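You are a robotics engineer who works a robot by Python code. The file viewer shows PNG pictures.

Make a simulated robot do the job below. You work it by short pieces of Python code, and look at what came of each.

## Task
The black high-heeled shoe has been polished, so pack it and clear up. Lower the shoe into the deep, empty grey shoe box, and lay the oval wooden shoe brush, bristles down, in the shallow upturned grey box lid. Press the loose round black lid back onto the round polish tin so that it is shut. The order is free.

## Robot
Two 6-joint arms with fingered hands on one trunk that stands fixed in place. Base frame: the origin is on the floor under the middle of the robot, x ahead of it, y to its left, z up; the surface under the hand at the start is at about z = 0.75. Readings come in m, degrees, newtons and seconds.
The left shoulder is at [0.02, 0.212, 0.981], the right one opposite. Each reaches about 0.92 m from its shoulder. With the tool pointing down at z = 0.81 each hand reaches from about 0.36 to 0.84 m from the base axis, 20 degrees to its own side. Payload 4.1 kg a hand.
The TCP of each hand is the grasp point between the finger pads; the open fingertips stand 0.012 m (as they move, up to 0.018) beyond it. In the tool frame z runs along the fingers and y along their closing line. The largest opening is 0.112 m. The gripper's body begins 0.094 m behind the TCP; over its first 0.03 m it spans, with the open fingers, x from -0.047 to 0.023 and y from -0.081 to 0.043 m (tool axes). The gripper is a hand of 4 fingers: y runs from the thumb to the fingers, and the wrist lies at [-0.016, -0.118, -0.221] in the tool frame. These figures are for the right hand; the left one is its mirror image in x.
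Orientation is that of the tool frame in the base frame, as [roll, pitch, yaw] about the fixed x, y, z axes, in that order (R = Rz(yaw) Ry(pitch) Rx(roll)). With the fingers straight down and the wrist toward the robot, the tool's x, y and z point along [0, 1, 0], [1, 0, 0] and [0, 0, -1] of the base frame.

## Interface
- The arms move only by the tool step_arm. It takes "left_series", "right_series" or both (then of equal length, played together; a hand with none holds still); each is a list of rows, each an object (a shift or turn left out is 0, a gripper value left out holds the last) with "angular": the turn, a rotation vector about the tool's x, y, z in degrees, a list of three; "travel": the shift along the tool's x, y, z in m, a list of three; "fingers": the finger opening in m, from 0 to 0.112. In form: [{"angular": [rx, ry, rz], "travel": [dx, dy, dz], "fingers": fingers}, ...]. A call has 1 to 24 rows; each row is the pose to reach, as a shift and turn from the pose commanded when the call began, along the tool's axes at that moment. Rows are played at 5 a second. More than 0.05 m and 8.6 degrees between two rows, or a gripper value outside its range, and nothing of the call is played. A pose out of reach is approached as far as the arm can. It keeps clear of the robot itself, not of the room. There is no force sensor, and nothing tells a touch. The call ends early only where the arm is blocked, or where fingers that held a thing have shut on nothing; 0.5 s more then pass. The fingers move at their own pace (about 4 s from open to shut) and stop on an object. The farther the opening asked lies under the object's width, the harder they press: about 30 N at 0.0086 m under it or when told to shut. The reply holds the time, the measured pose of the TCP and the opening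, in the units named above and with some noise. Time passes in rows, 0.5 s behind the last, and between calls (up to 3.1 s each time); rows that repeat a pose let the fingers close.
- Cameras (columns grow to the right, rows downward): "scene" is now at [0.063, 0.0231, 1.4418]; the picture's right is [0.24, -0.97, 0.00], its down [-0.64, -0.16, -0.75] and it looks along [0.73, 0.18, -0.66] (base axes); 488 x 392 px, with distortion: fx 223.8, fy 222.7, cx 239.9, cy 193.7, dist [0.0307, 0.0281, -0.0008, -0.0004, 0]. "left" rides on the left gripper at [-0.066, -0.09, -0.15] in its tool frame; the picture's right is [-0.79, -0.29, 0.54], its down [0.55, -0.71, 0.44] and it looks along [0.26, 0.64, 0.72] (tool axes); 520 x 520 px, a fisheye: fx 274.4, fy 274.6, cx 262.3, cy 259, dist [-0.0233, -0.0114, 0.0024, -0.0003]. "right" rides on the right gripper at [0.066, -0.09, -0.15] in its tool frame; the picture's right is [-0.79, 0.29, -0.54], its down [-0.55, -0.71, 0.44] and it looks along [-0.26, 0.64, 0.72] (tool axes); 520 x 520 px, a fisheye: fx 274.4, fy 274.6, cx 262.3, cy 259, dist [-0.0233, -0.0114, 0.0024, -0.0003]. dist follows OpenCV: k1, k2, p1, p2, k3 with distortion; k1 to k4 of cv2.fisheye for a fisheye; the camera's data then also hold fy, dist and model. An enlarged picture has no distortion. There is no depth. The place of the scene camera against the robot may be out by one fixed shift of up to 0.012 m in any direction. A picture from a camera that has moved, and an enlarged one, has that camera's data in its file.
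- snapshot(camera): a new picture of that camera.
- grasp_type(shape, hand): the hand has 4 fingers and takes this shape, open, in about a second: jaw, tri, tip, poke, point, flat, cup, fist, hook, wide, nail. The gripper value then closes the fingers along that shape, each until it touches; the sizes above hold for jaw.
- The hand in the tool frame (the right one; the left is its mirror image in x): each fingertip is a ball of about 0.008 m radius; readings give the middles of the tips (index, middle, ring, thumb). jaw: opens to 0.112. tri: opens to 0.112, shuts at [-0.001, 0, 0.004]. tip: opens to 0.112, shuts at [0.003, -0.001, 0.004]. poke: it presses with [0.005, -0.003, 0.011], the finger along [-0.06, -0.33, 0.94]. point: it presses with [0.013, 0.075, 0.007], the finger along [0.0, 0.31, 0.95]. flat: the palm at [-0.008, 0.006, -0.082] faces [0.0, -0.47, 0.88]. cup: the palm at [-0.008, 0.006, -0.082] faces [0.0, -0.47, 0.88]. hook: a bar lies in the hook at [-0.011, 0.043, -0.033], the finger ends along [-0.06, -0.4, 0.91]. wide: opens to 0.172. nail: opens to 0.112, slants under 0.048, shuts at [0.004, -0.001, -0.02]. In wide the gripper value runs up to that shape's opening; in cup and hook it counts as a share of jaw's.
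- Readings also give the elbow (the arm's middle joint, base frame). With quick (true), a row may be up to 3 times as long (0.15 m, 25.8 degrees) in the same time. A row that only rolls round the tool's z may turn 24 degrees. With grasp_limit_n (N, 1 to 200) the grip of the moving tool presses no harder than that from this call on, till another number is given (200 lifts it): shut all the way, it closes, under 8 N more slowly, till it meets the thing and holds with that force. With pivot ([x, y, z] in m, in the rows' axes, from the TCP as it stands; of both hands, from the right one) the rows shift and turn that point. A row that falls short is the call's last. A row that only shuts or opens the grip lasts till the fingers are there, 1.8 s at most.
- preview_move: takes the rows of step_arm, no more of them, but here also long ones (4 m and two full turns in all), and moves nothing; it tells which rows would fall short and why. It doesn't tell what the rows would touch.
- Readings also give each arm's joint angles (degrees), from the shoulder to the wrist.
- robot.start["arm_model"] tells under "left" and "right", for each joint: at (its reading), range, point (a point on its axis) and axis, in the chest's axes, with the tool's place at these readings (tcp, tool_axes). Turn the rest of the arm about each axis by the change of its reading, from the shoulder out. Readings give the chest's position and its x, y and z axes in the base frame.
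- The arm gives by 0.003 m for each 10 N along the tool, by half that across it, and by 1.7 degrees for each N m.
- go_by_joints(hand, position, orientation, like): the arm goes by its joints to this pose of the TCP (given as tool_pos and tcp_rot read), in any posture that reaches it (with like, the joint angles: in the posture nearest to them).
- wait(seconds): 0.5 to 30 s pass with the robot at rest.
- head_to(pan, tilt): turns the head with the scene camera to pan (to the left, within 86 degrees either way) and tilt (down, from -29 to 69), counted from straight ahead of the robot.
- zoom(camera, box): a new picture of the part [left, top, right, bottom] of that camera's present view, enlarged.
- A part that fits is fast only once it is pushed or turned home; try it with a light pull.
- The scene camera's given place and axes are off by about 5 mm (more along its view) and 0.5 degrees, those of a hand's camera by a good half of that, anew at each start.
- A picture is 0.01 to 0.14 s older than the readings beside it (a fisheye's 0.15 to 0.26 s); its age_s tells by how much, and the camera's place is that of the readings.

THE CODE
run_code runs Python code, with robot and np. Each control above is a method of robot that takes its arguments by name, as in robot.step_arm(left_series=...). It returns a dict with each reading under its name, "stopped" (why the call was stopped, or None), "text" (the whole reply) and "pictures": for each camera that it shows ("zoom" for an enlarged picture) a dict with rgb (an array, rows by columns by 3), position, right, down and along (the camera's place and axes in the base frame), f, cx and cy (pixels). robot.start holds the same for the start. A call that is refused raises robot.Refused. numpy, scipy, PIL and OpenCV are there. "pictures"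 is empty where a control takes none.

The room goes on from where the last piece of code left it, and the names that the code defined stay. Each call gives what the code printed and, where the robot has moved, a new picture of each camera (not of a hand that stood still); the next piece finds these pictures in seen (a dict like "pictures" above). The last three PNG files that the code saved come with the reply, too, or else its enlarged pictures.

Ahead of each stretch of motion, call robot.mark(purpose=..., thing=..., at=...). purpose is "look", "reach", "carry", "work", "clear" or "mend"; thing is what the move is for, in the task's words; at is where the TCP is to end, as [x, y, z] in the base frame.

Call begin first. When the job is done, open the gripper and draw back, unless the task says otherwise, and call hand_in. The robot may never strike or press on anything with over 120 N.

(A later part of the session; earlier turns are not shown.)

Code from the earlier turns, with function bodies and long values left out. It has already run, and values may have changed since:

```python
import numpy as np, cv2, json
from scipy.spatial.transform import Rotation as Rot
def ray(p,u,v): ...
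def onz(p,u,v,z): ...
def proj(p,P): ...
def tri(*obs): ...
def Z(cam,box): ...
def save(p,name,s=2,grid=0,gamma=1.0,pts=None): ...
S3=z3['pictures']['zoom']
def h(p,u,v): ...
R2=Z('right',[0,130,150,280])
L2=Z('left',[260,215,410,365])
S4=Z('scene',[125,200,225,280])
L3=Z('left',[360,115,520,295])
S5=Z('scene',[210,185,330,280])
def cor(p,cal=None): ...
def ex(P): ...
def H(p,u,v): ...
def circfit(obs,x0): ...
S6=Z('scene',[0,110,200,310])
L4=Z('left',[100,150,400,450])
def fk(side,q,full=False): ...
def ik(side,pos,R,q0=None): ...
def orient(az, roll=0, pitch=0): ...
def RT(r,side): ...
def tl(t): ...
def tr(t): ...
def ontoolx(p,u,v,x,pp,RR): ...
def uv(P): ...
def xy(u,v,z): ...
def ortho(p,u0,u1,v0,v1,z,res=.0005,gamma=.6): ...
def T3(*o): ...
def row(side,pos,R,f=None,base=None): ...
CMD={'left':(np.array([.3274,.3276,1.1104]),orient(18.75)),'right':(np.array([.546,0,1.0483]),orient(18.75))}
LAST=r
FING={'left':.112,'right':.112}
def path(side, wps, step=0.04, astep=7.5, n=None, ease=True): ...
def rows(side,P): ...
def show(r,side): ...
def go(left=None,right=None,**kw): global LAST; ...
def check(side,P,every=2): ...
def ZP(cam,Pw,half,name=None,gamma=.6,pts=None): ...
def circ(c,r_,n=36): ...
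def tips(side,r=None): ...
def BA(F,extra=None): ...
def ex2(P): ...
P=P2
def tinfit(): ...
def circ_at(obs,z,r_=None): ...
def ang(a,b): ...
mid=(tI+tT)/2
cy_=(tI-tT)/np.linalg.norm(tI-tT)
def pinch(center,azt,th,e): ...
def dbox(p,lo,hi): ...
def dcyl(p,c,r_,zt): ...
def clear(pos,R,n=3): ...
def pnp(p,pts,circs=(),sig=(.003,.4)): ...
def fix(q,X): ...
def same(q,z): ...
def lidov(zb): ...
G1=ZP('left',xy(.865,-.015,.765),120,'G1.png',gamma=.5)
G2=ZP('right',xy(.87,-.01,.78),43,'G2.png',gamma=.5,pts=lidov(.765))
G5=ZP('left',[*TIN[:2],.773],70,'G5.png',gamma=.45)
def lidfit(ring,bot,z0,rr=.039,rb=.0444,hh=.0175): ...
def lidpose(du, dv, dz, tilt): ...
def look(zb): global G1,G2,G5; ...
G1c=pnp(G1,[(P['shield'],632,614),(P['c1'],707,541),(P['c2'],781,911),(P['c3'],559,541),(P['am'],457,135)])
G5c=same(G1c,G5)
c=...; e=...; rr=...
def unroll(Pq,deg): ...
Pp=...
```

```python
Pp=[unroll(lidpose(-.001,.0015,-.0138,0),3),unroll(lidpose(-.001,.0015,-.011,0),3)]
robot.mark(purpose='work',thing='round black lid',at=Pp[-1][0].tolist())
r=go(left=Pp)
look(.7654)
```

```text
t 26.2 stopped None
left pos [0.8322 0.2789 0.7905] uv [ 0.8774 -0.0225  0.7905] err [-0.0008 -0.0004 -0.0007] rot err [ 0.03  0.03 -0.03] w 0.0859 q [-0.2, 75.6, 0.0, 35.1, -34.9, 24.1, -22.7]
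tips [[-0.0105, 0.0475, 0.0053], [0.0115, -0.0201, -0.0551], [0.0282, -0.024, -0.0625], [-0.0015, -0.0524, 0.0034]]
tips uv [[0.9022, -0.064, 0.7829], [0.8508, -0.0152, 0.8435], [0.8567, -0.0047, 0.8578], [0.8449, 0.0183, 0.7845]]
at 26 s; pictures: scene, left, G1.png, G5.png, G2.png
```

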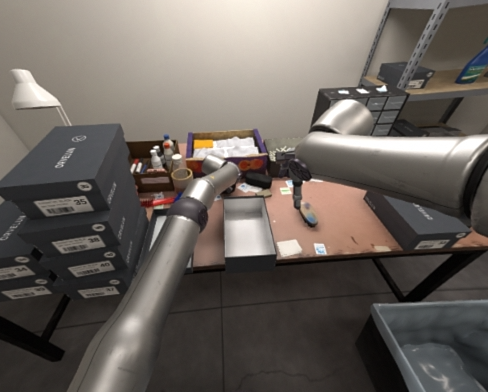

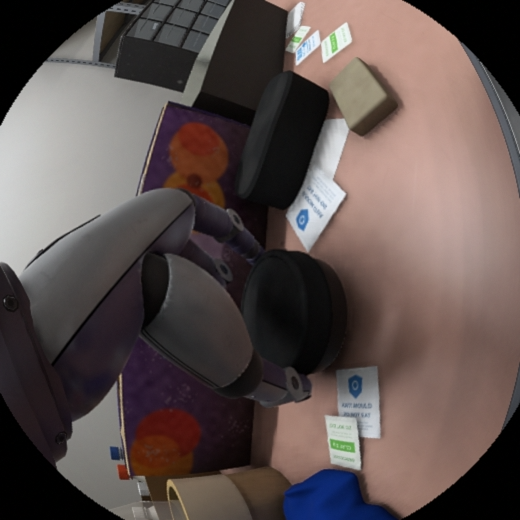

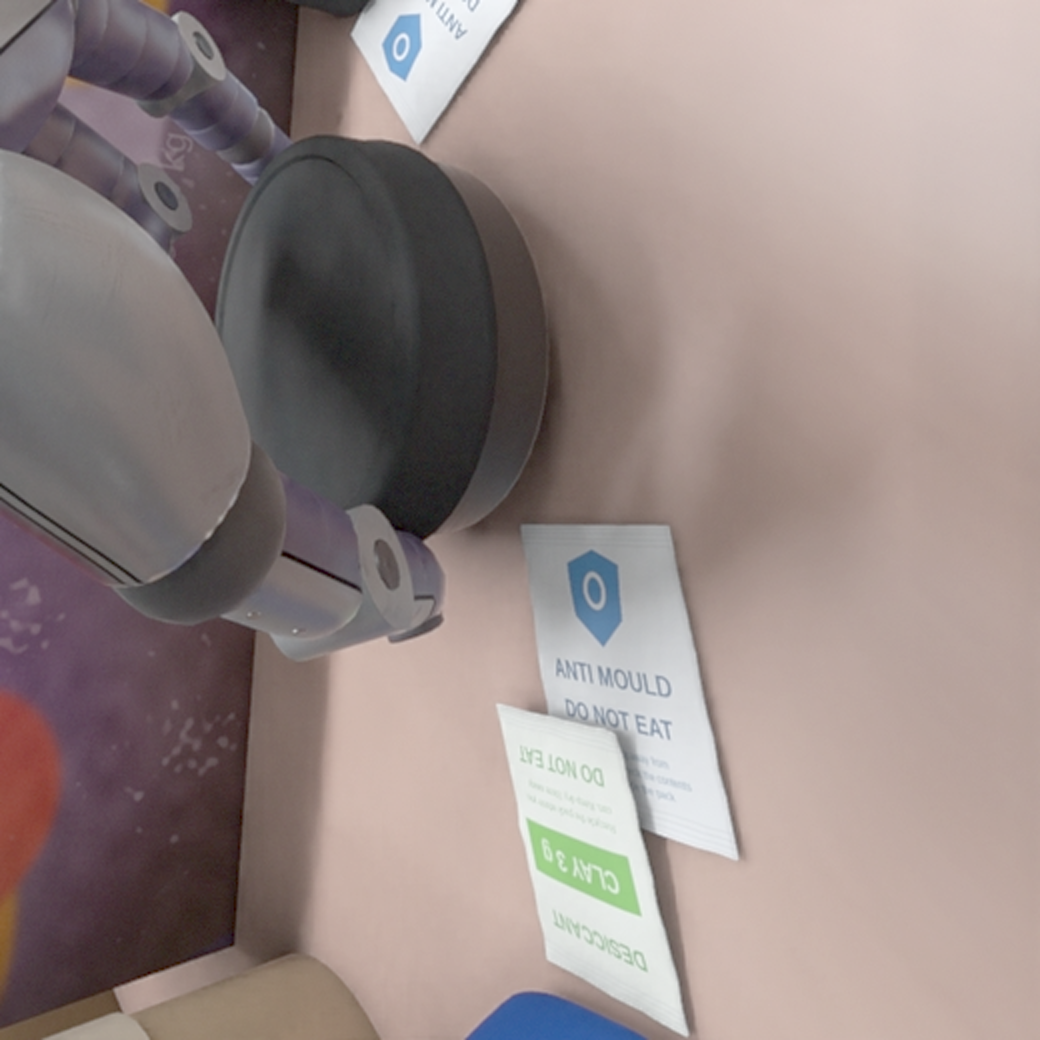

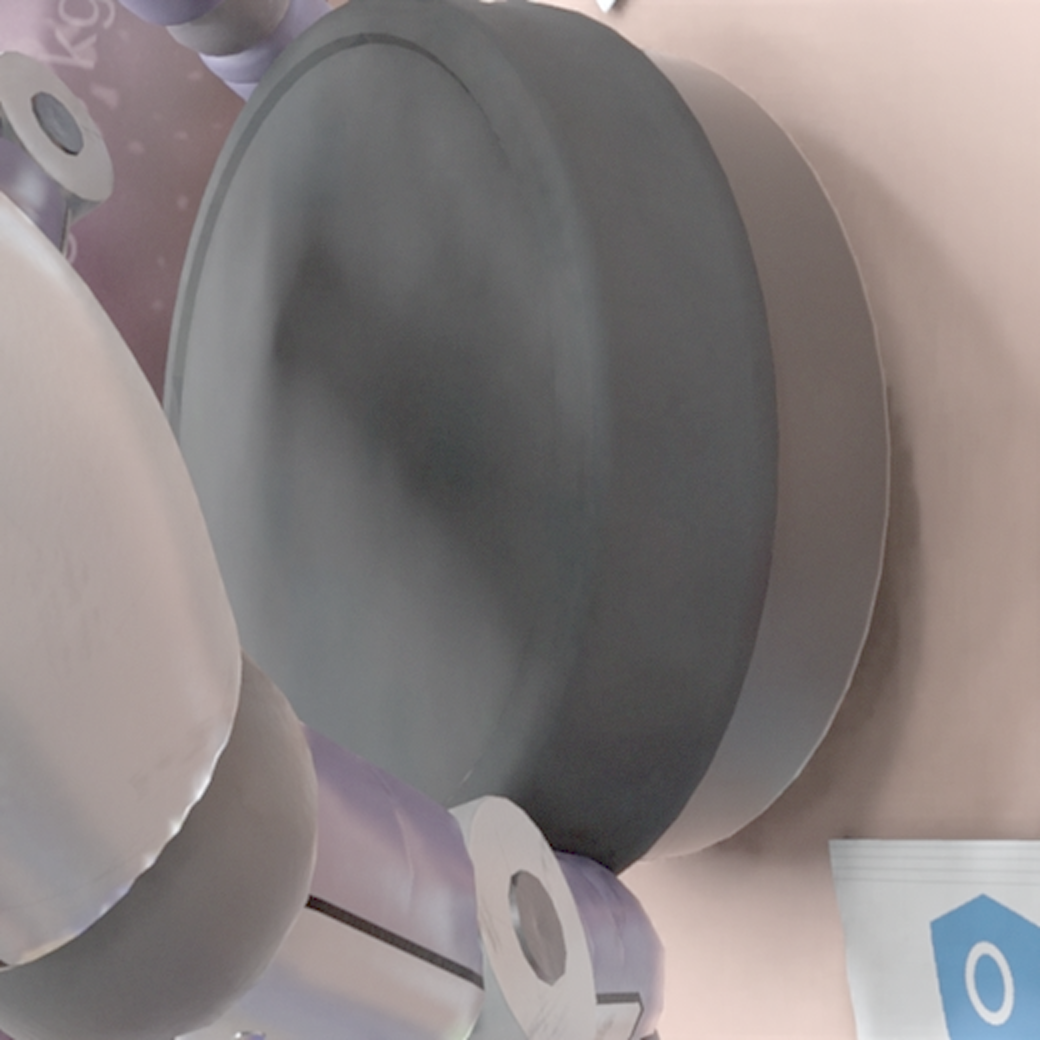

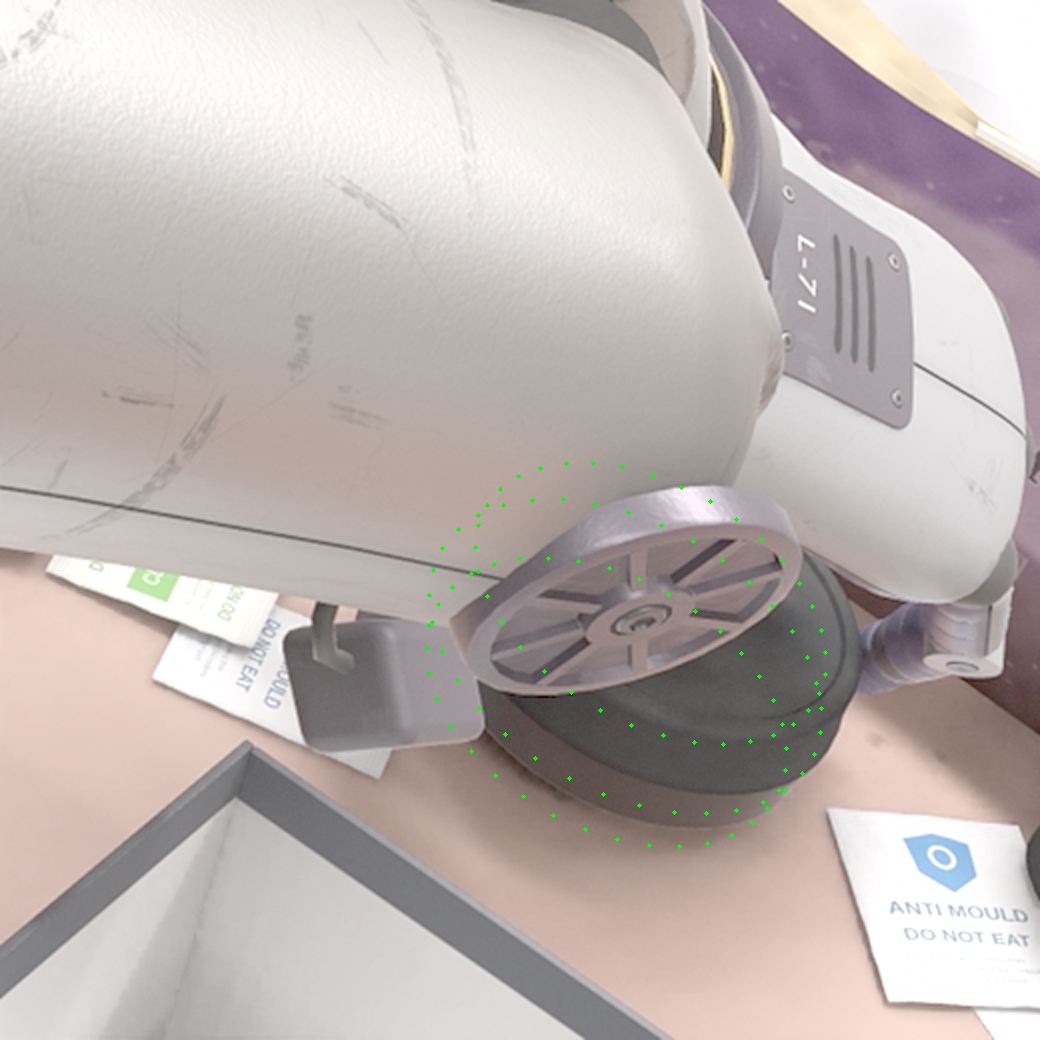

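```python
def dens(L,n=200):
    L=np.array(L,float);s=np.r_[0,np.cumsum(np.linalg.norm(np.diff(L,axis=0),axis=1))];t=np.linspace(0,s[-1],n)
    return np.stack([np.interp(t,s,L[:,0]),np.interp(t,s,L[:,1])],1)
R2c,L2c,S4c=cor(R2),cor(L2),cor(S4)
def curve(pa,La,pb,Lb):
    for a in La:
        best=min((tri(h(pa,*a),h(pb,*b)) for b in dens(Lb)),key=lambda t:t[1][0]);print(uv(best[0]).round(4),best[1][0])
print('right top');curve(R2c,[(0,563),(100,574),(200,577),(300,578),(400,581),(480,587),(550,589),(595,583)],L2c,[(520,556),(540,550),(563,522),(571,480),(567,430),(552,380),(530,335),(505,292),(470,268)])
print('left top');curve(R2c,[(0,503),(50,490),(150,488),(250,492),(350,500),(450,506),(520,504),(570,512)],L2c,[(520,556),(500,555),(460,540),(425,515),(395,475),(368,420),(352,370),(350,330),(365,290),(395,267)])
print('sole right');curve(R2c,[(80,697),(150,713),(220,708),(300,680),(400,645),(470,632),(560,636),(625,630)],S4c,[(480,537),(520,522),(550,490),(562,440),(582,370),(610,345),(633,315),(635,280)])
polys=[(R2c,[(-150,520),(0,500),(50,488),(150,486),(250,490),(350,498),(450,504),(520,500),(600,487),(685,481),(705,497),(690,570),(665,612),(625,632),(560,638),(470,634),(400,647),(300,682),(220,712),(150,716),(80,699),(0,655),(-150,600)]),
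(L2c,[(320,186),(400,212),(480,253),(528,295),(540,335),(600,430),(655,530),(669,590),(650,630),(600,658),(550,660),(500,630),(440,550),(390,478),(350,385),(320,290),(306,205)]),
(S4c,[(548,129),(575,155),(620,235),(636,290),(630,322),(583,368),(562,440),(552,490),(520,525),(475,538),(420,525),(395,480),(386,420),(390,345),(420,305),(445,283),(470,245),(500,180)])]
U,V,Zz=np.meshgrid(np.arange(.48,.74,.005),np.arange(.11,.23,.001),np.arange(.75,.9,.005),indexing='ij')
X=xy(U,V,Zz).reshape(-1,3);ins=np.ones(len(X),bool)
from matplotlib.path import Path as MP
```

```text
right top
[0.5037 0.1619 0.8761] 0.0002
[0.5122 0.1484 0.8773] 0.0
[0.526  0.1422 0.8709] 0.0001
[0.5437 0.1378 0.8607] 0.0
[0.5657 0.1351 0.8442] 0.0
[0.5872 0.1337 0.8245] 0.0001
[0.6109 0.1328 0.8047] 0.0
[0.6315 0.1343 0.7909] 0.0001
left top
[0.5176 0.1775 0.8759] 0.0
[0.5289 0.1815 0.8706] 0.0
[0.5483 0.1852 0.8563] 0.0
[0.57   0.1875 0.8395] 0.0001
[0.5955 0.1894 0.818 ] 0.0
[0.626  0.189  0.7955] 0.0001
[0.6484 0.1823 0.7888] 0.0
[0.6605 0.1718 0.7851] 0.0
sole right
[0.4835 0.1271 0.8678] 0.0001
[0.4962 0.1472 0.8225] 0.0
[0.5114 0.1542 0.7998] 0.0
[0.5265 0.1375 0.8188] 0.0
[0.5552 0.1347 0.8147] 0.0001
[0.5679 0.1187 0.8273] 0.0
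[0.6066 0.131  0.7755] 0.0
[0.6345 0.1288 0.7564] 0.0001
Traceback (most recent call last):
  File "code45", line 16, in <module>
    from matplotlib.path import Path as MP
ModuleNotFoundError: No module named 'matplotlib'
at 26 s; pictures: none, as the robot has not moved
```

```python
for p,L in polys:
    m=np.zeros((1400,1400),np.uint8);cv2.fillPoly(m,[np.array(L,np.int32)+200],1)
    px=((proj(p,X)+.25)*2+200).round().astype(int).clip(0,1399);ins&=m[px[:,1],px[:,0]]>0
ins=ins.reshape(U.shape)
for i in range(2,40,2):
    s='u%.3f '%U[i,0,0]
    for k in range(0,30,2):
        if ins[i,:,k].any(): vv=V[i,:,k][ins[i,:,k]];s+=' z%.2f:%d-%d'%(Zz[i,0,k],vv.min()*1000,vv.max()*1000)
    print(s)
S3c=cor(S3)
out=[(190,117),(215,113),(240,122),(262,150),(282,190),(295,230),(292,250),(275,261),(250,258),(225,235),(200,200),(182,165)]
for z in(.775,.78):
    B=np.array([onz(S3c,u,v,z) for u,v in out]);el=cv2.minAreaRect((B[:,:2]*1000).astype(np.float32));print(z,el)
print('brush',tri(H(L3,585,636),H(S5,792,168)),tri(H(L3,655,667),H(S5,820,285)))
sc=dict(seen['scene']);sc['cam']='scene'
print('stack far top',T3((S6,489,56),(L4,269,81)))
print([uv(onz(cor(sc),u,v,1.14)) for u,v in[(120,123),(95,179),(0,186)]])
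print('stack 38 corner',T3((S6,487,527),(L4,629,592)),T3((S6,520,617),(L4,697,633)))
```

```text
u0.490  z0.84:148-172 z0.85:143-177 z0.86:141-177 z0.87:139-176 z0.88:138-174 z0.89:137-167
u0.500  z0.81:164-164 z0.82:146-179 z0.83:142-180 z0.84:141-181 z0.85:139-181 z0.86:137-180 z0.87:136-179 z0.88:136-177 z0.89:135-169
u0.510  z0.80:155-174 z0.81:146-184 z0.82:140-185 z0.83:139-185 z0.84:137-185 z0.85:137-184 z0.86:136-183 z0.87:135-181 z0.88:135-176 z0.89:134-166
u0.520  z0.79:159-186 z0.80:152-188 z0.81:144-189 z0.82:138-188 z0.83:137-187 z0.84:136-186 z0.85:136-185 z0.86:135-184 z0.87:134-182 z0.88:134-174 z0.89:133-164
u0.530  z0.77:171-181 z0.78:164-191 z0.79:157-191 z0.80:150-190 z0.81:143-190 z0.82:137-189 z0.83:136-188 z0.84:135-187 z0.85:135-186 z0.86:134-185 z0.87:133-182 z0.88:133-171 z0.89:133-160
u0.540  z0.76:177-192 z0.77:169-194 z0.78:163-193 z0.79:155-192 z0.80:148-192 z0.81:141-191 z0.82:135-190 z0.83:134-189 z0.84:134-188 z0.85:133-187 z0.86:133-186 z0.87:133-176 z0.88:133-165 z0.89:132-153
u0.550  z0.75:182-197 z0.76:175-196 z0.77:168-195 z0.78:160-194 z0.79:153-193 z0.80:146-192 z0.81:139-191 z0.82:134-190 z0.83:134-189 z0.84:133-188 z0.85:133-187 z0.86:133-180 z0.87:132-168 z0.88:132-157 z0.89:131-145
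u0.560  z0.75:180-198 z0.76:173-197 z0.77:165-196 z0.78:158-195 z0.79:151-194 z0.80:144-193 z0.81:136-192 z0.82:133-191 z0.83:133-190 z0.84:133-189 z0.85:133-184 z0.86:132-172 z0.87:131-160 z0.88:130-148 z0.89:129-135
u0.570  z0.75:178-199 z0.76:171-198 z0.77:163-197 z0.78:156-196 z0.79:147-195 z0.80:139-194 z0.81:133-193 z0.82:133-192 z0.83:133-191 z0.84:132-188 z0.85:132-175 z0.86:130-163 z0.87:128-150 z0.88:129-138
u0.580  z0.75:175-200 z0.76:167-199 z0.77:159-197 z0.78:151-196 z0.79:143-196 z0.80:133-195 z0.81:133-193 z0.82:132-191 z0.83:132-189 z0.84:130-178 z0.85:129-166 z0.86:129-153 z0.87:130-141
u0.590  z0.75:171-200 z0.76:162-199 z0.77:154-198 z0.78:143-197 z0.79:133-196 z0.80:132-194 z0.81:132-192 z0.82:131-190 z0.83:129-181 z0.84:128-169 z0.85:129-156 z0.86:131-145 z0.87:132-132
u0.600  z0.75:164-201 z0.76:154-200 z0.77:143-199 z0.78:133-197 z0.79:132-195 z0.80:131-193 z0.81:130-191 z0.82:128-184 z0.83:129-172 z0.84:130-159 z0.85:131-148 z0.86:133-137
u0.610  z0.75:153-202 z0.76:143-200 z0.77:134-198 z0.78:132-196 z0.79:130-194 z0.80:128-192 z0.81:128-187 z0.82:129-175 z0.83:131-163 z0.84:132-152 z0.85:134-142
u0.620  z0.75:143-201 z0.76:135-199 z0.77:131-197 z0.78:129-195 z0.79:127-193 z0.80:129-190 z0.81:130-178 z0.82:131-168 z0.83:133-157 z0.84:136-147
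u0.630  z0.75:136-200 z0.76:129-198 z0.77:128-196 z0.78:128-194 z0.79:129-192 z0.80:131-183 z0.81:132-173 z0.82:135-162 z0.83:137-152 z0.84:140-143
u0.640  z0.75:131-199 z0.76:128-196 z0.77:129-194 z0.78:130-192 z0.79:131-188 z0.80:133-178 z0.81:136-168 z0.82:138-158 z0.83:141-149
u0.650  z0.75:131-197 z0.76:130-195 z0.77:130-192 z0.78:132-190 z0.79:134-182 z0.80:137-173 z0.81:140-164 z0.82:143-154
u0.660  z0.75:132-196 z0.76:133-193 z0.77:133-191 z0.78:136-188 z0.79:139-179 z0.80:141-169 z0.81:144-160 z0.82:148-151
u0.670  z0.75:135-194 z0.76:136-191 z0.77:137-189 z0.78:140-185 z0.79:143-175 z0.80:146-166 z0.81:150-157
0.775 ((744.6337280273438, -93.55303955078125), (133.5476531982422, 57.937747955322266), 20.455385208129883)
0.78 ((739.5025634765625, -92.67996215820312), (132.53416442871094, 57.498046875), 20.455415725708008)
brush (array([ 0.7803, -0.0865,  0.7855]), [0.0003, 0.0003]) (array([ 0.7041, -0.1018,  0.7833]), [0.0001, 0.0001])
stack far top (array([0.7492, 0.2837, 1.1436]), [0.0001, 0.0001])
[array([0.7613, 0.2888, 1.14  ]), array([0.4802, 0.2604, 1.14  ]), array([0.4721, 0.4222, 1.14  ])]
stack 38 corner (array([0.4493, 0.2648, 0.9524]), [0.0003, 0.0003]) (array([0.4458, 0.2761, 0.8488]), [0.0003, 0.0003])
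at 26 s; pictures: none, as the robot has not moved
```

```python
pset=unroll(lidpose(-.001,.0015,-.0215,0),3)
save_cmd=CMD['left'];CMD['left']=(pset[0],pset[1]);FING['left']=.106
Rpark=orient(20)
Rm=pset[1]@Rot.from_rotvec(Rot.from_matrix(pset[1].T@Rpark).as_rotvec()*.85).as_matrix()
Rm0=pset[1]@Rot.from_rotvec(Rot.from_matrix(pset[1].T@Rpark).as_rotvec()*.05).as_matrix()
PL=path('left',[(pset[0]+xy(-.004,0,.07),Rm0,.112),(xy(.70,.05,1.02),Rm,None),(xy(.35,.19,1.10),Rpark,None)],step=.047,astep=8)
check('left',PL,1)
print([clear(p,R,1) for p,R,f in PL[:6]])
CMD['left']=save_cmd;FING['left']=.07
q=LAST['right_joint angles']
for nme,p,R in[('shoe',xy(.567,.1625,.826),orient(110,-15)),('shoe up',xy(.567,.15,.94),orient(110,-15)),('box up',xy(.545,-.08,.94),orient(108,-15)),('box',xy(.545,-.08,.826),orient(108,-15)),
  ('brush',np.array([.74,-.093,.78]),orient(110,-25)),('brush',np.array([.74,-.093,.78]),orient(110,-30)),('brush',np.array([.74,-.093,.78]),orient(110,-35)),('brush',np.array([.74,-.093,.78]),orient(110,-40)),('brush',np.array([.74,-.093,.78]),orient(100,-30)),('lid',xy(.6,.19,.782),orient(110,-35))]:
    qq,e=ik('right',p,R,q);print(nme,R[:,2],qq.round(0),round(e,4))
```

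```text
0 tcp [ 0.877 -0.022  0.796] q [ -0.  74.   0.  38. -38.  23. -19.] e0.0000 elb [0.44 0.09 1.05] wr [0.73 0.02 0.99]
1 tcp [ 0.868 -0.019  0.825] q [ -1.  68.   0.  46. -44.  22.  -9.] e0.0000 elb [0.44 0.1  1.08] wr [0.72 0.02 1.02]
2 tcp [ 0.847 -0.011  0.865] q [ -2.  60.   0.  59. -55.  21.   9.] e0.0000 elb [0.43 0.12 1.13] wr [0.7  0.02 1.07]
3 tcp [0.82  0.    0.901] q [ -2.  52.   0.  69. -63.  23.  24.] e0.0000 elb [0.41 0.14 1.17] wr [0.68 0.03 1.11]
4 tcp [0.79  0.013 0.932] q [ -4.  45.   0.  77. -65.  26.  35.] e0.0000 elb [0.39 0.15 1.21] wr [0.65 0.04 1.14]
5 tcp [0.756 0.026 0.96 ] q [ -5.  38.   0.  85. -67.  29.  44.] e0.0000 elb [0.36 0.17 1.24] wr [0.62 0.05 1.17]
6 tcp [0.719 0.042 0.982] q [ -6.  31.   0.  93. -68.  30.  51.] e0.0000 elb [0.33 0.19 1.27] wr [0.59 0.06 1.19]
7 tcp [0.68  0.058 1.   ] q [ -7.  25.   0. 101. -69.  32.  57.] e0.0000 elb [0.3  0.21 1.29] wr [0.55 0.08 1.22]
8 tcp [0.64  0.074 1.017] q [ -8.  18.   0. 108. -68.  34.  61.] e0.0000 elb [0.26 0.23 1.31] wr [0.51 0.09 1.23]
9 tcp [0.599 0.09  1.031] q [-10.  11.   0. 115. -67.  36.  64.] e0.0000 elb [0.23 0.26 1.32] wr [0.47 0.11 1.25]
10 tcp [0.558 0.107 1.045] q [-12.   4.   0. 121. -65.  38.  65.] e0.0000 elb [0.19 0.28 1.33] wr [0.43 0.12 1.26]
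11 tcp [0.517 0.123 1.057] q [-15.  -2.   0. 126. -62.  42.  66.] e0.0000 elb [0.15 0.3  1.33] wr [0.39 0.14 1.28]
12 tcp [0.475 0.14  1.069] q [-18.  -9.   0. 130. -59.  46.  66.] e0.0000 elb [0.12 0.33 1.33] wr [0.35 0.16 1.29]
13 tcp [0.434 0.157 1.08 ] q [-23. -16.   0. 133. -56.  52.  66.] e0.0000 elb [0.08 0.36 1.32] wr [0.31 0.17 1.3 ]
14 tcp [0.392 0.173 1.09 ] q [-31. -24.   0. 136. -52.  61.  67.] e0.0000 elb [0.06 0.39 1.3 ] wr [0.27 0.19 1.31]
15 tcp [0.364 0.184 1.097] q [-37. -28.   0. 137. -50.  68.  69.] e0.0000 elb [0.05 0.42 1.28] wr [0.25 0.2  1.32]
16 tcp [0.35 0.19 1.1 ] q [-42. -31.   0. 137. -49.  73.  70.] e0.0000 elb [0.05 0.44 1.26] wr [0.23 0.21 1.32]
every row is in reach
left fingertips at the last pose, as now bent (base frame): [[0.312, 0.306, 1.104], [0.242, 0.302, 1.164], [0.232, 0.317, 1.172], [0.215, 0.281, 1.105]]
[[(0.0148, 'tt', 'tin')], [(0.0392, 'it', 'tin')], [(0.0608, 'it', 'crate')], [(0.0693, 'tt', 'box')], [(0.0838, 'tt', 'box')], [(0.1109, 'tt', 'box')]]
shoe [ 0.2432  0.0885 -0.9659] [ -38.   77.    0.   53. -155.  -40.   85.] 0.0
shoe up [ 0.2432  0.0885 -0.9659] [ -39.   73.    0.   39. -162.  -57.   96.] 0.0
box up [ 0.2462  0.08   -0.9659] [ -20.   49.    0.   77. -156.  -49.   71.] 0.0
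box [ 0.2462  0.08   -0.9659] [ -17.   57.    0.   87. -146.  -35.   56.] 0.0
brush [ 0.3971  0.1445 -0.9063] [   6.   83.    0.   19. -155.  -72.   48.] 0.0142
brush [ 0.4698  0.171  -0.866 ] [   7.   84.    0.   19. -152.  -71.   43.] 0.0036
brush [ 0.539   0.1962 -0.8192] [   7.   75.    0.   41. -146.  -58.   31.] 0.0
brush [ 0.604   0.2198 -0.766 ] [   8.   71.    0.   54. -137.  -50.   18.] 0.0
brush [ 0.4924  0.0868 -0.866 ] [   6.   72.    0.   48. -147.  -49.   41.] 0.0
lid [ 0.539   0.1962 -0.8192] [-47.  78.   0.  75. -75.  -9.  -0.] 0.0
at 26 s; pictures: scene
```

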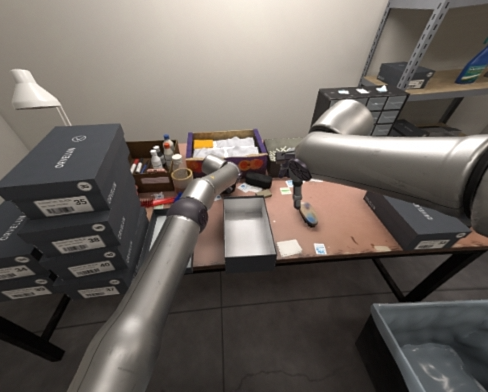

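```python
robot.mark(purpose='carry',thing='round polish tin',at=pset[0].tolist())
r=go(left=[unroll(lidpose(-.001,.0015,dz,0),3) for dz in(-.015,-.019,-.022)]+[(pset[0],pset[1],.104)])
if r['left_gripper_width']>.097:
    PL=path('left',[(pset[0]+xy(-.004,0,.07),Rm0,None),(xy(.70,.05,1.02),Rm,None),(xy(.37,.185,1.10),Rpark,None)],step=.047,astep=8)
    robot.mark(purpose='clear',thing='round polish tin',at=PL[-1][0].tolist())
    r=go(left=PL)
K1=ZP('right',xy(.87,.02,.77),43,'K1.png',gamma=.5)
K2=ZP('scene',xy(.87,.04,.77),33,'K2.png',gamma=.5)
K3=ZP('left',[.74,-.093,.775],35,'K3.png',gamma=.6)
```

```text
t 28.2 stopped None
left pos [0.834  0.2781 0.7794] uv [ 0.8788 -0.0239  0.7794] err [ 0.001  -0.0012 -0.0013] rot err [-0.02  0.03  0.06] w 0.104 q [0.2, 76.5, 0.0, 35.2, -35.6, 23.1, -22.0]
tips [[-0.0104, 0.0584, 0.0042], [0.01, -0.0159, -0.0369], [0.027, -0.0213, -0.047], [0.0004, -0.0611, 0.0035]]
tips uv [[0.91, -0.0742, 0.7733], [0.861, -0.0158, 0.8159], [0.8651, -0.0047, 0.8326], [0.8422, 0.0248, 0.7739]]
t 32.0 stopped None
left pos [0.284  0.3031 1.101 ] uv [0.3705 0.1877 1.101 ] err [-0.0004  0.0027  0.001 ] rot err [-0.3  0.   0. ] w 0.104 q [-35.3, -28.0, 0.0, 135.5, -50.5, 67.1, 67.3]
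tips [[-0.0104, 0.0584, 0.0042], [0.0113, -0.0163, -0.0344], [0.0271, -0.0215, -0.0443], [0.0004, -0.0611, 0.0035]]
tips uv [[0.429, 0.1773, 1.0971], [0.3541, 0.199, 1.1353], [0.3488, 0.2148, 1.1452], [0.3095, 0.1881, 1.0972]]
at 32 s; pictures: scene, left, K1.png, K2.png, K3.png
```

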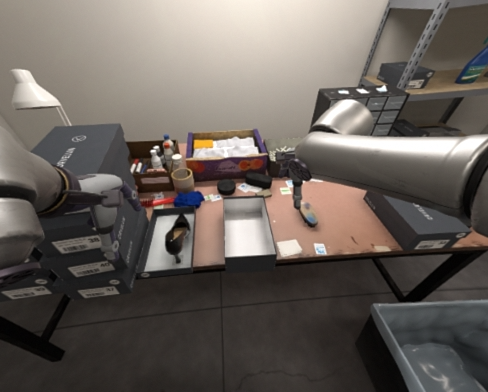

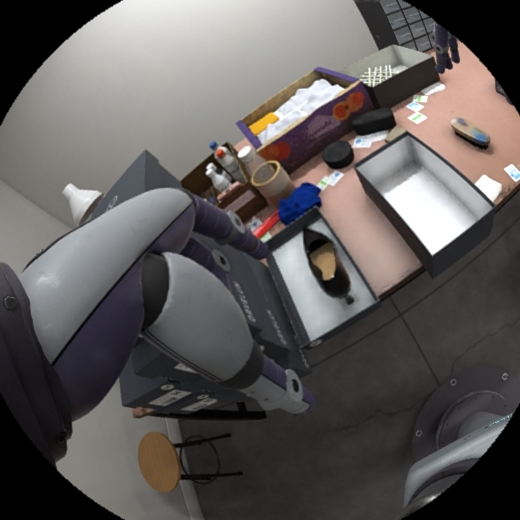

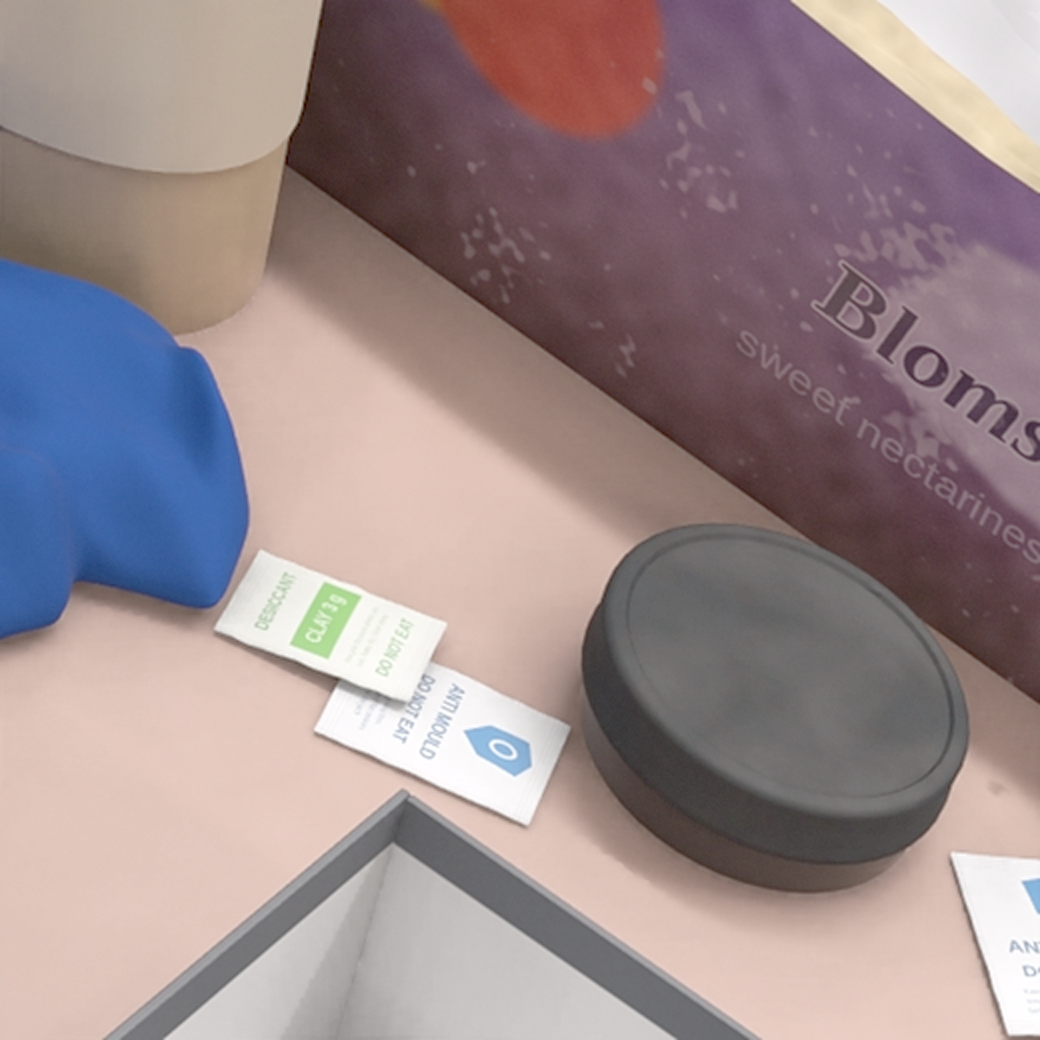

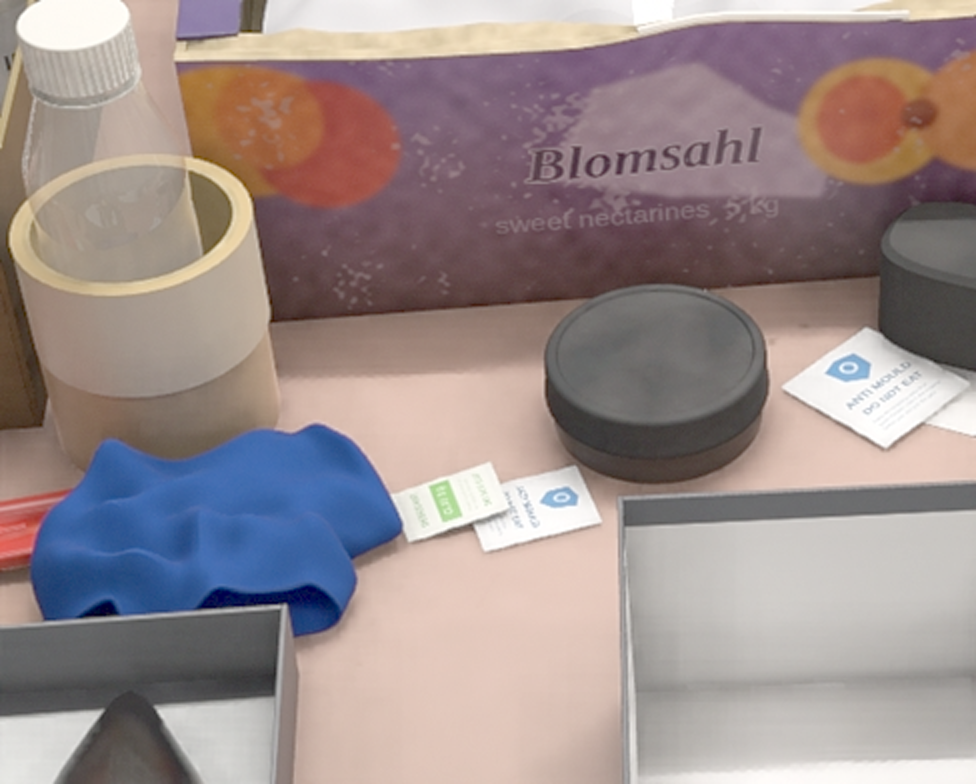

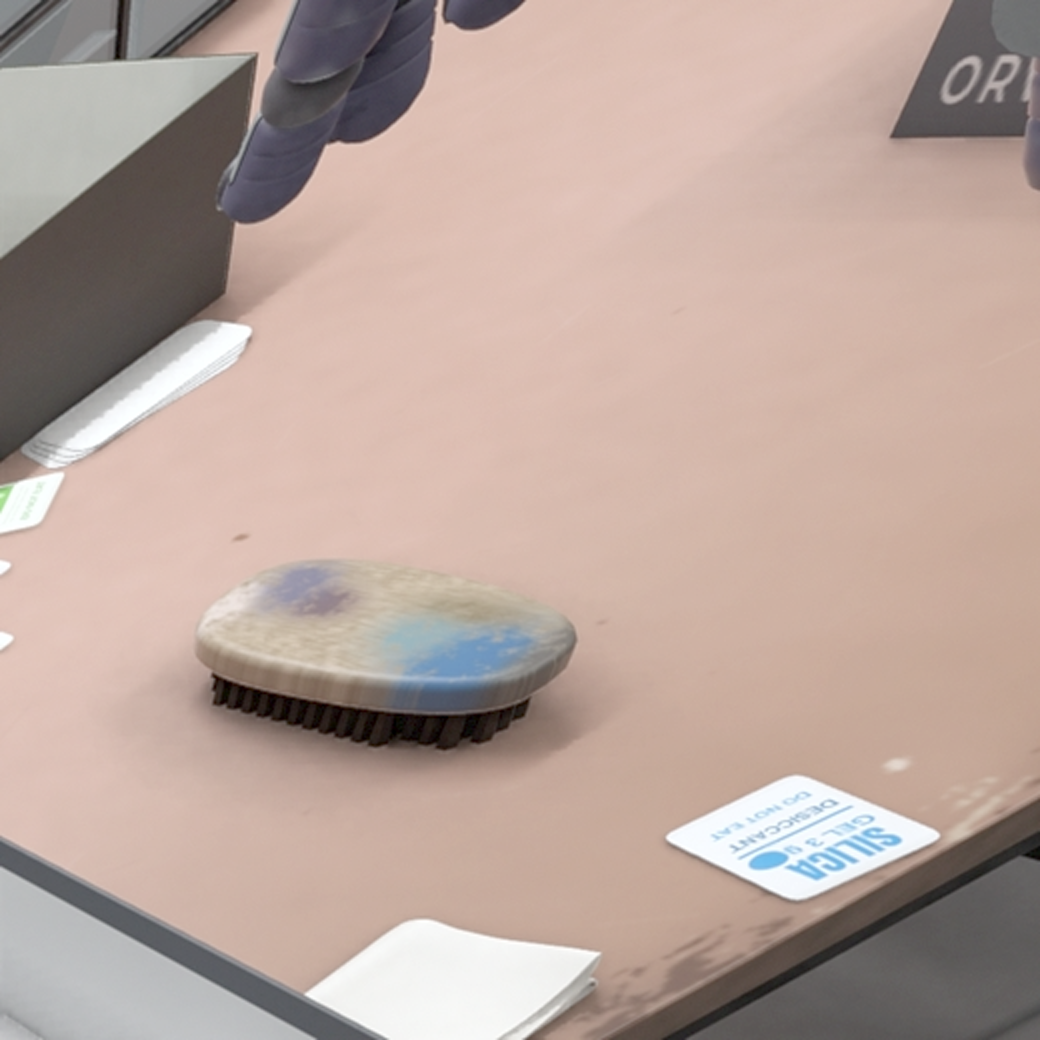

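```python
Rs=orient(110,-15)
ps=xy(.566,.1625,.8245)
phs=ps+[0,0,.06]
R0=CMD['right'][1]
def sl(Ra,Rb,t):return Ra@Rot.from_rotvec(Rot.from_matrix(Ra.T@Rb).as_rotvec()*t).as_matrix()
PR=path('right',[(xy(.555,.15,.99),sl(R0,Rs,.85),.098),(phs,Rs,.096)],step=.045,astep=8)
check('right',PR,1)
```

```text
0 tcp [ 0.514 -0.176  1.046] q [-37.  29.   0.  96. -42.  36.  40.] e0.0000 elb [ 0.11 -0.25  1.31] wr [ 0.4  -0.19  1.27]
1 tcp [ 0.517 -0.154  1.042] q [-38.  30.   0.  96. -41.  34.  35.] e0.0000 elb [ 0.11 -0.24  1.31] wr [ 0.4  -0.18  1.26]
2 tcp [ 0.521 -0.121  1.036] q [-40.  32.   0.  95. -37.  31.  28.] e0.0000 elb [ 0.12 -0.23  1.31] wr [ 0.4  -0.16  1.25]
3 tcp [ 0.526 -0.088  1.029] q [-42.  34.   0.  93. -33.  29.  19.] e0.0000 elb [ 0.13 -0.22  1.31] wr [ 0.41 -0.14  1.25]
4 tcp [ 0.53  -0.056  1.021] q [-44.  37.   0.  90. -27.  28.   9.] e0.0000 elb [ 0.14 -0.2   1.3 ] wr [ 0.42 -0.12  1.24]
5 tcp [ 0.534 -0.025  1.012] q [-45.  40.   0.  86. -20.  28.  -3.] e0.0000 elb [ 0.15 -0.19  1.29] wr [ 0.43 -0.1   1.23]
6 tcp [0.538 0.007 1.003] q [-47.  44.   0.  81. -12.  30. -15.] e0.0000 elb [ 0.17 -0.17  1.28] wr [ 0.44 -0.08  1.22]
7 tcp [0.543 0.037 0.992] q [-48.  48.   0.  75.  -5.  32. -27.] e0.0000 elb [ 0.18 -0.15  1.27] wr [ 0.45 -0.05  1.21]
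8 tcp [0.547 0.067 0.979] q [-49.  52.   0.  69.   1.  35. -38.] e0.0000 elb [ 0.2  -0.13  1.25] wr [ 0.46 -0.03  1.19]
9 tcp [0.551 0.096 0.964] q [-50.  57.   0.  62.   6.  39. -48.] e0.0000 elb [ 0.21 -0.11  1.23] wr [ 0.48 -0.01  1.18]
10 tcp [0.556 0.123 0.946] q [-50.  63.   0.  54.  10.  44. -57.] e0.0000 elb [ 0.23 -0.09  1.2 ] wr [0.49 0.01 1.16]
11 tcp [0.561 0.147 0.922] q [-50.  69.   0.  44.  13.  50. -65.] e0.0000 elb [ 0.24 -0.07  1.17] wr [0.51 0.03 1.14]
12 tcp [0.564 0.159 0.899] q [-50.  74.   0.  38.  15.  53. -70.] e0.0000 elb [ 0.25 -0.06  1.14] wr [0.52 0.04 1.12]
13 tcp [0.566 0.163 0.885] q [-50.  76.   0.  36.  16.  54. -73.] e0.0000 elb [ 0.26 -0.06  1.13] wr [0.52 0.04 1.1 ]
every row is in reach
right fingertips at the last pose, as now bent (base frame): [[0.444, 0.402, 0.878], [0.465, 0.41, 0.884], [0.485, 0.418, 0.894], [0.498, 0.286, 0.883]]
at 32 s; pictures: scene
```

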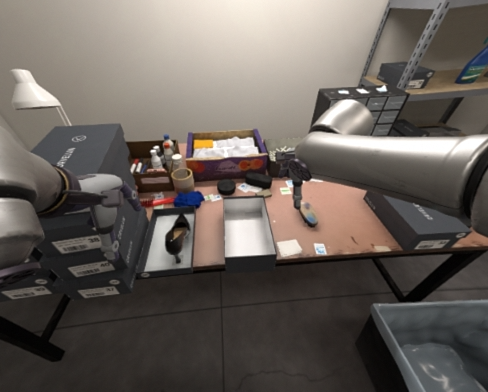

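```python
robot.mark(purpose='reach',thing='black high-heeled shoe',at=ps.tolist())
r=robot.grasp_type(shape='tri',hand='right');LAST=r
r=go(right=PR,grasp_limit_n=18)
TOP=xy(*np.array([[0.5122,0.1484,0.8773],[0.526,0.1422,0.8709],[0.5437,0.1378,0.8607],[0.5657,0.1351,0.8442],[0.5872,0.1337,0.8245],[0.6109,0.1328,0.8047],[0.5289,0.1815,0.8706],[0.5483,0.1852,0.8563],[0.57,0.1875,0.8395],[0.5955,0.1894,0.818],[0.626,0.189,0.7955]]).T)
ov=np.vstack([TOP,tips('right')])
M1=ZP('right',xy(.57,.16,.83),135,'M1.png',pts=ov)
M2=ZP('left',xy(.57,.16,.84),60,'M2.png',pts=ov)
```

```text
t 36.2 stopped None
right pos [0.4763 0.3446 0.8849] uv [0.5654 0.1609 0.8849] err [ 0.     -0.0017  0.0004] rot err [-0.05  0.   -0.19] w 0.0958 q [-49.7, 76.1, 0.0, 35.9, 16.2, 54.5, -73.3]
tips [[0.0117, 0.0557, 0.004], [-0.0105, 0.056, 0.003], [-0.0268, -0.0213, -0.0451], [-0.0001, -0.0564, 0.0025]]
tips uv [[0.555, 0.2166, 0.878], [0.5762, 0.217, 0.8847], [0.5797, 0.1397, 0.9354], [0.5664, 0.1045, 0.8825]]
at 36 s; pictures: scene, right, M1.png, M2.png
```

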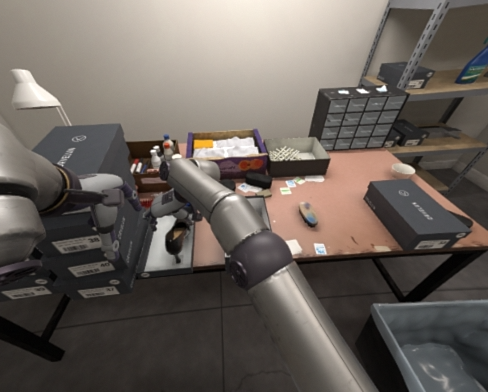

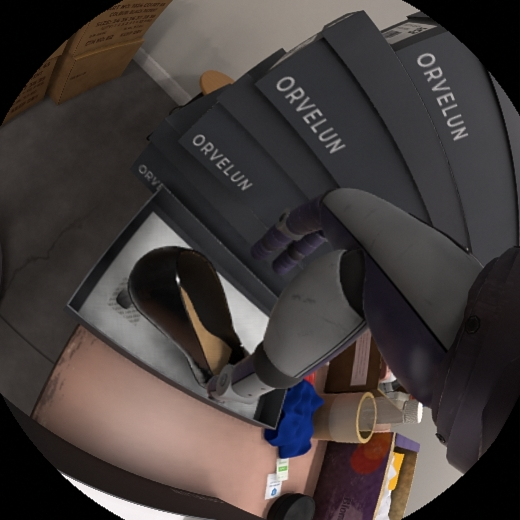

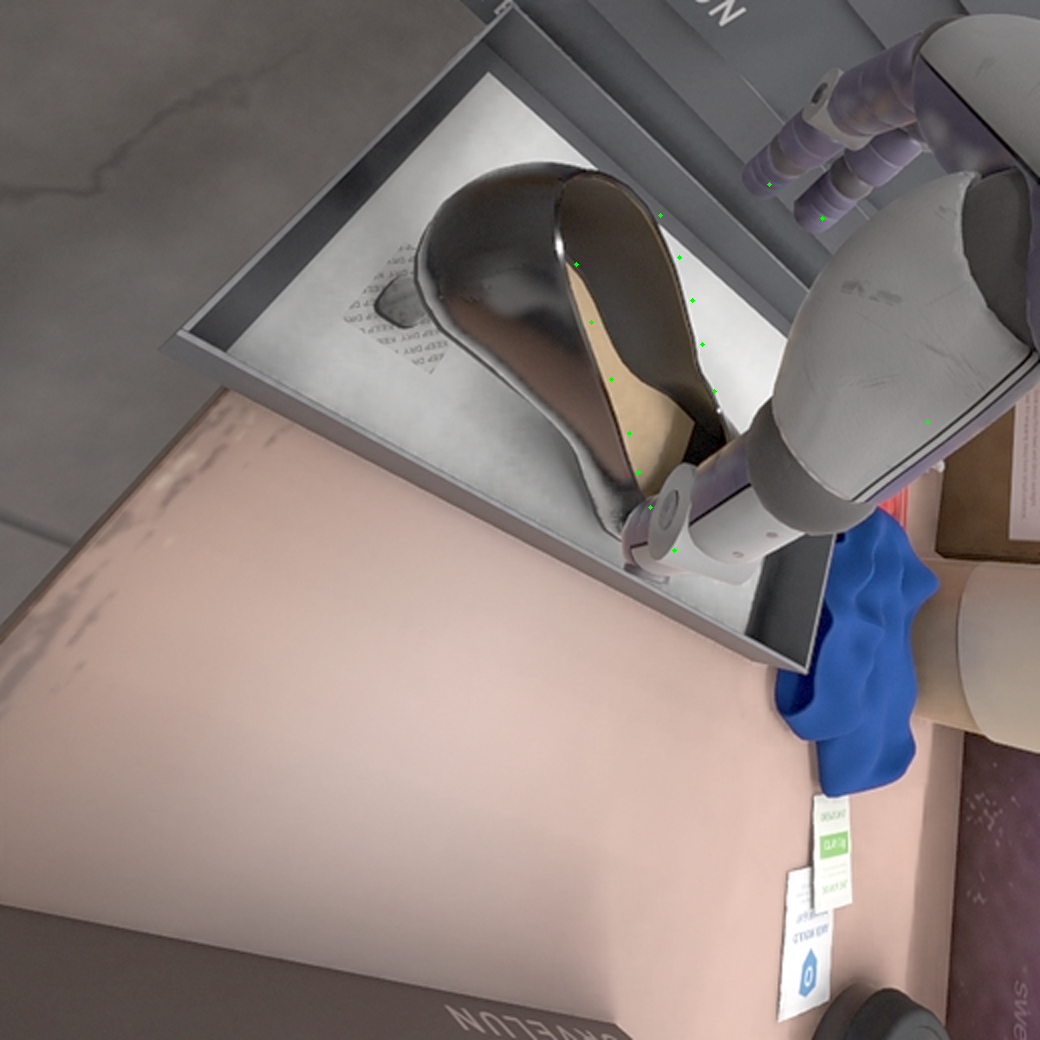

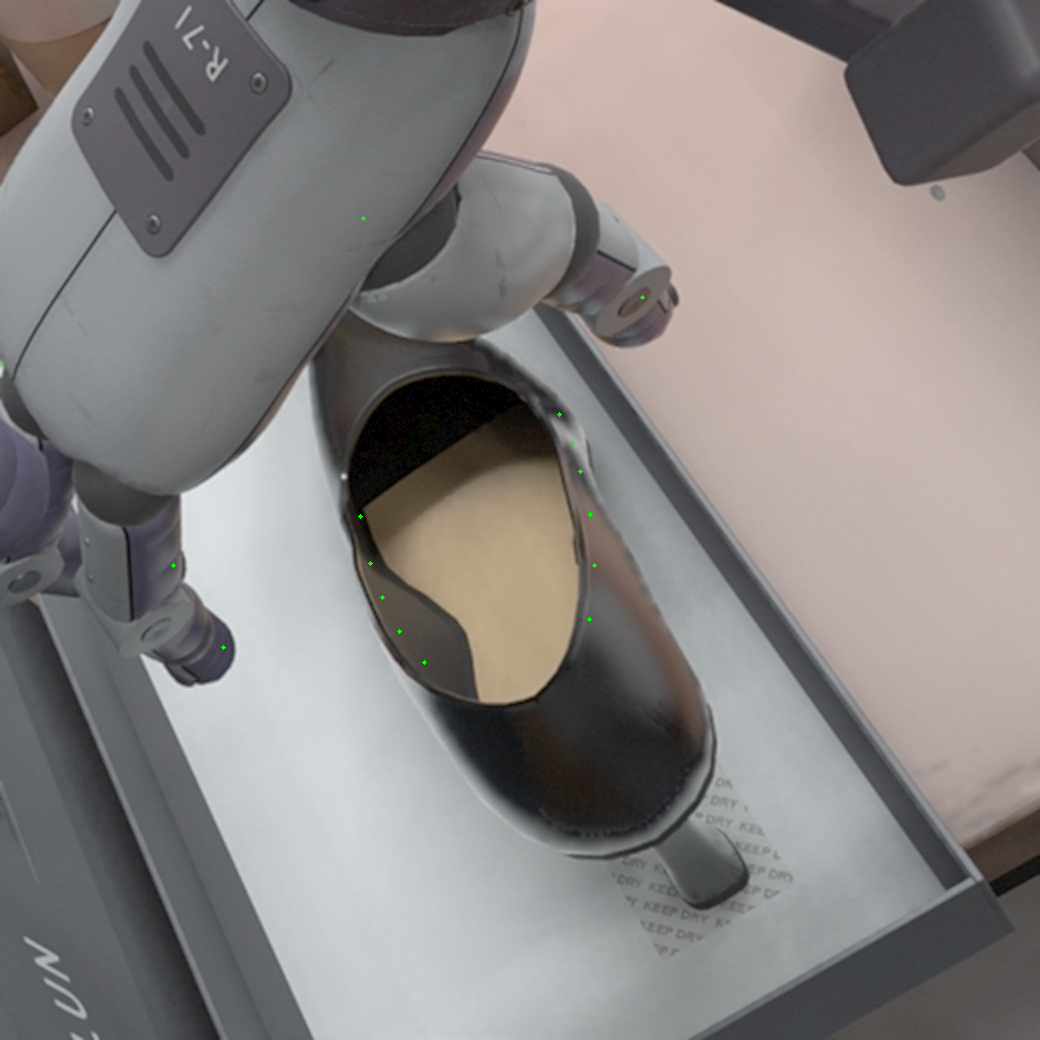

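```python
ps=xy(.564,.1625,.8245)
Pp=[(phs+(ps-phs)*s,Rs,f) for s,f in((.2,.092),(.5,.085),(.8,.078),(.95,.072),(1,.066),(1,.04))]
robot.mark(purpose='reach',thing='black high-heeled shoe',at=ps.tolist())
r=go(right=Pp,grasp_limit_n=18)
ov=np.vstack([TOP,tips('right')])
M1=ZP('right',xy(.57,.16,.82),135,'M1.png',pts=ov)
M2=ZP('left',xy(.57,.16,.84),60,'M2.png',pts=ov)
```

```text
t 38.7 stopped None
right pos [0.473  0.3454 0.8249] uv [0.5626 0.1628 0.8249] err [-0.0014 -0.0002  0.0004] rot err [-0.13  0.   -0.1 ] w 0.0513 q [-48.6, 78.2, 0.0, 42.5, 18.6, 46.3, -77.8]
tips [[0.0082, 0.0313, 0.0044], [-0.011, 0.0348, 0.0044], [-0.0267, -0.0231, -0.0574], [0.0005, -0.0352, 0.0035]]
tips uv [[0.5558, 0.1941, 0.8186], [0.5743, 0.1976, 0.8236], [0.5736, 0.1396, 0.8872], [0.5631, 0.1276, 0.8213]]
at 39 s; pictures: scene, right, M1.png, M2.png
```

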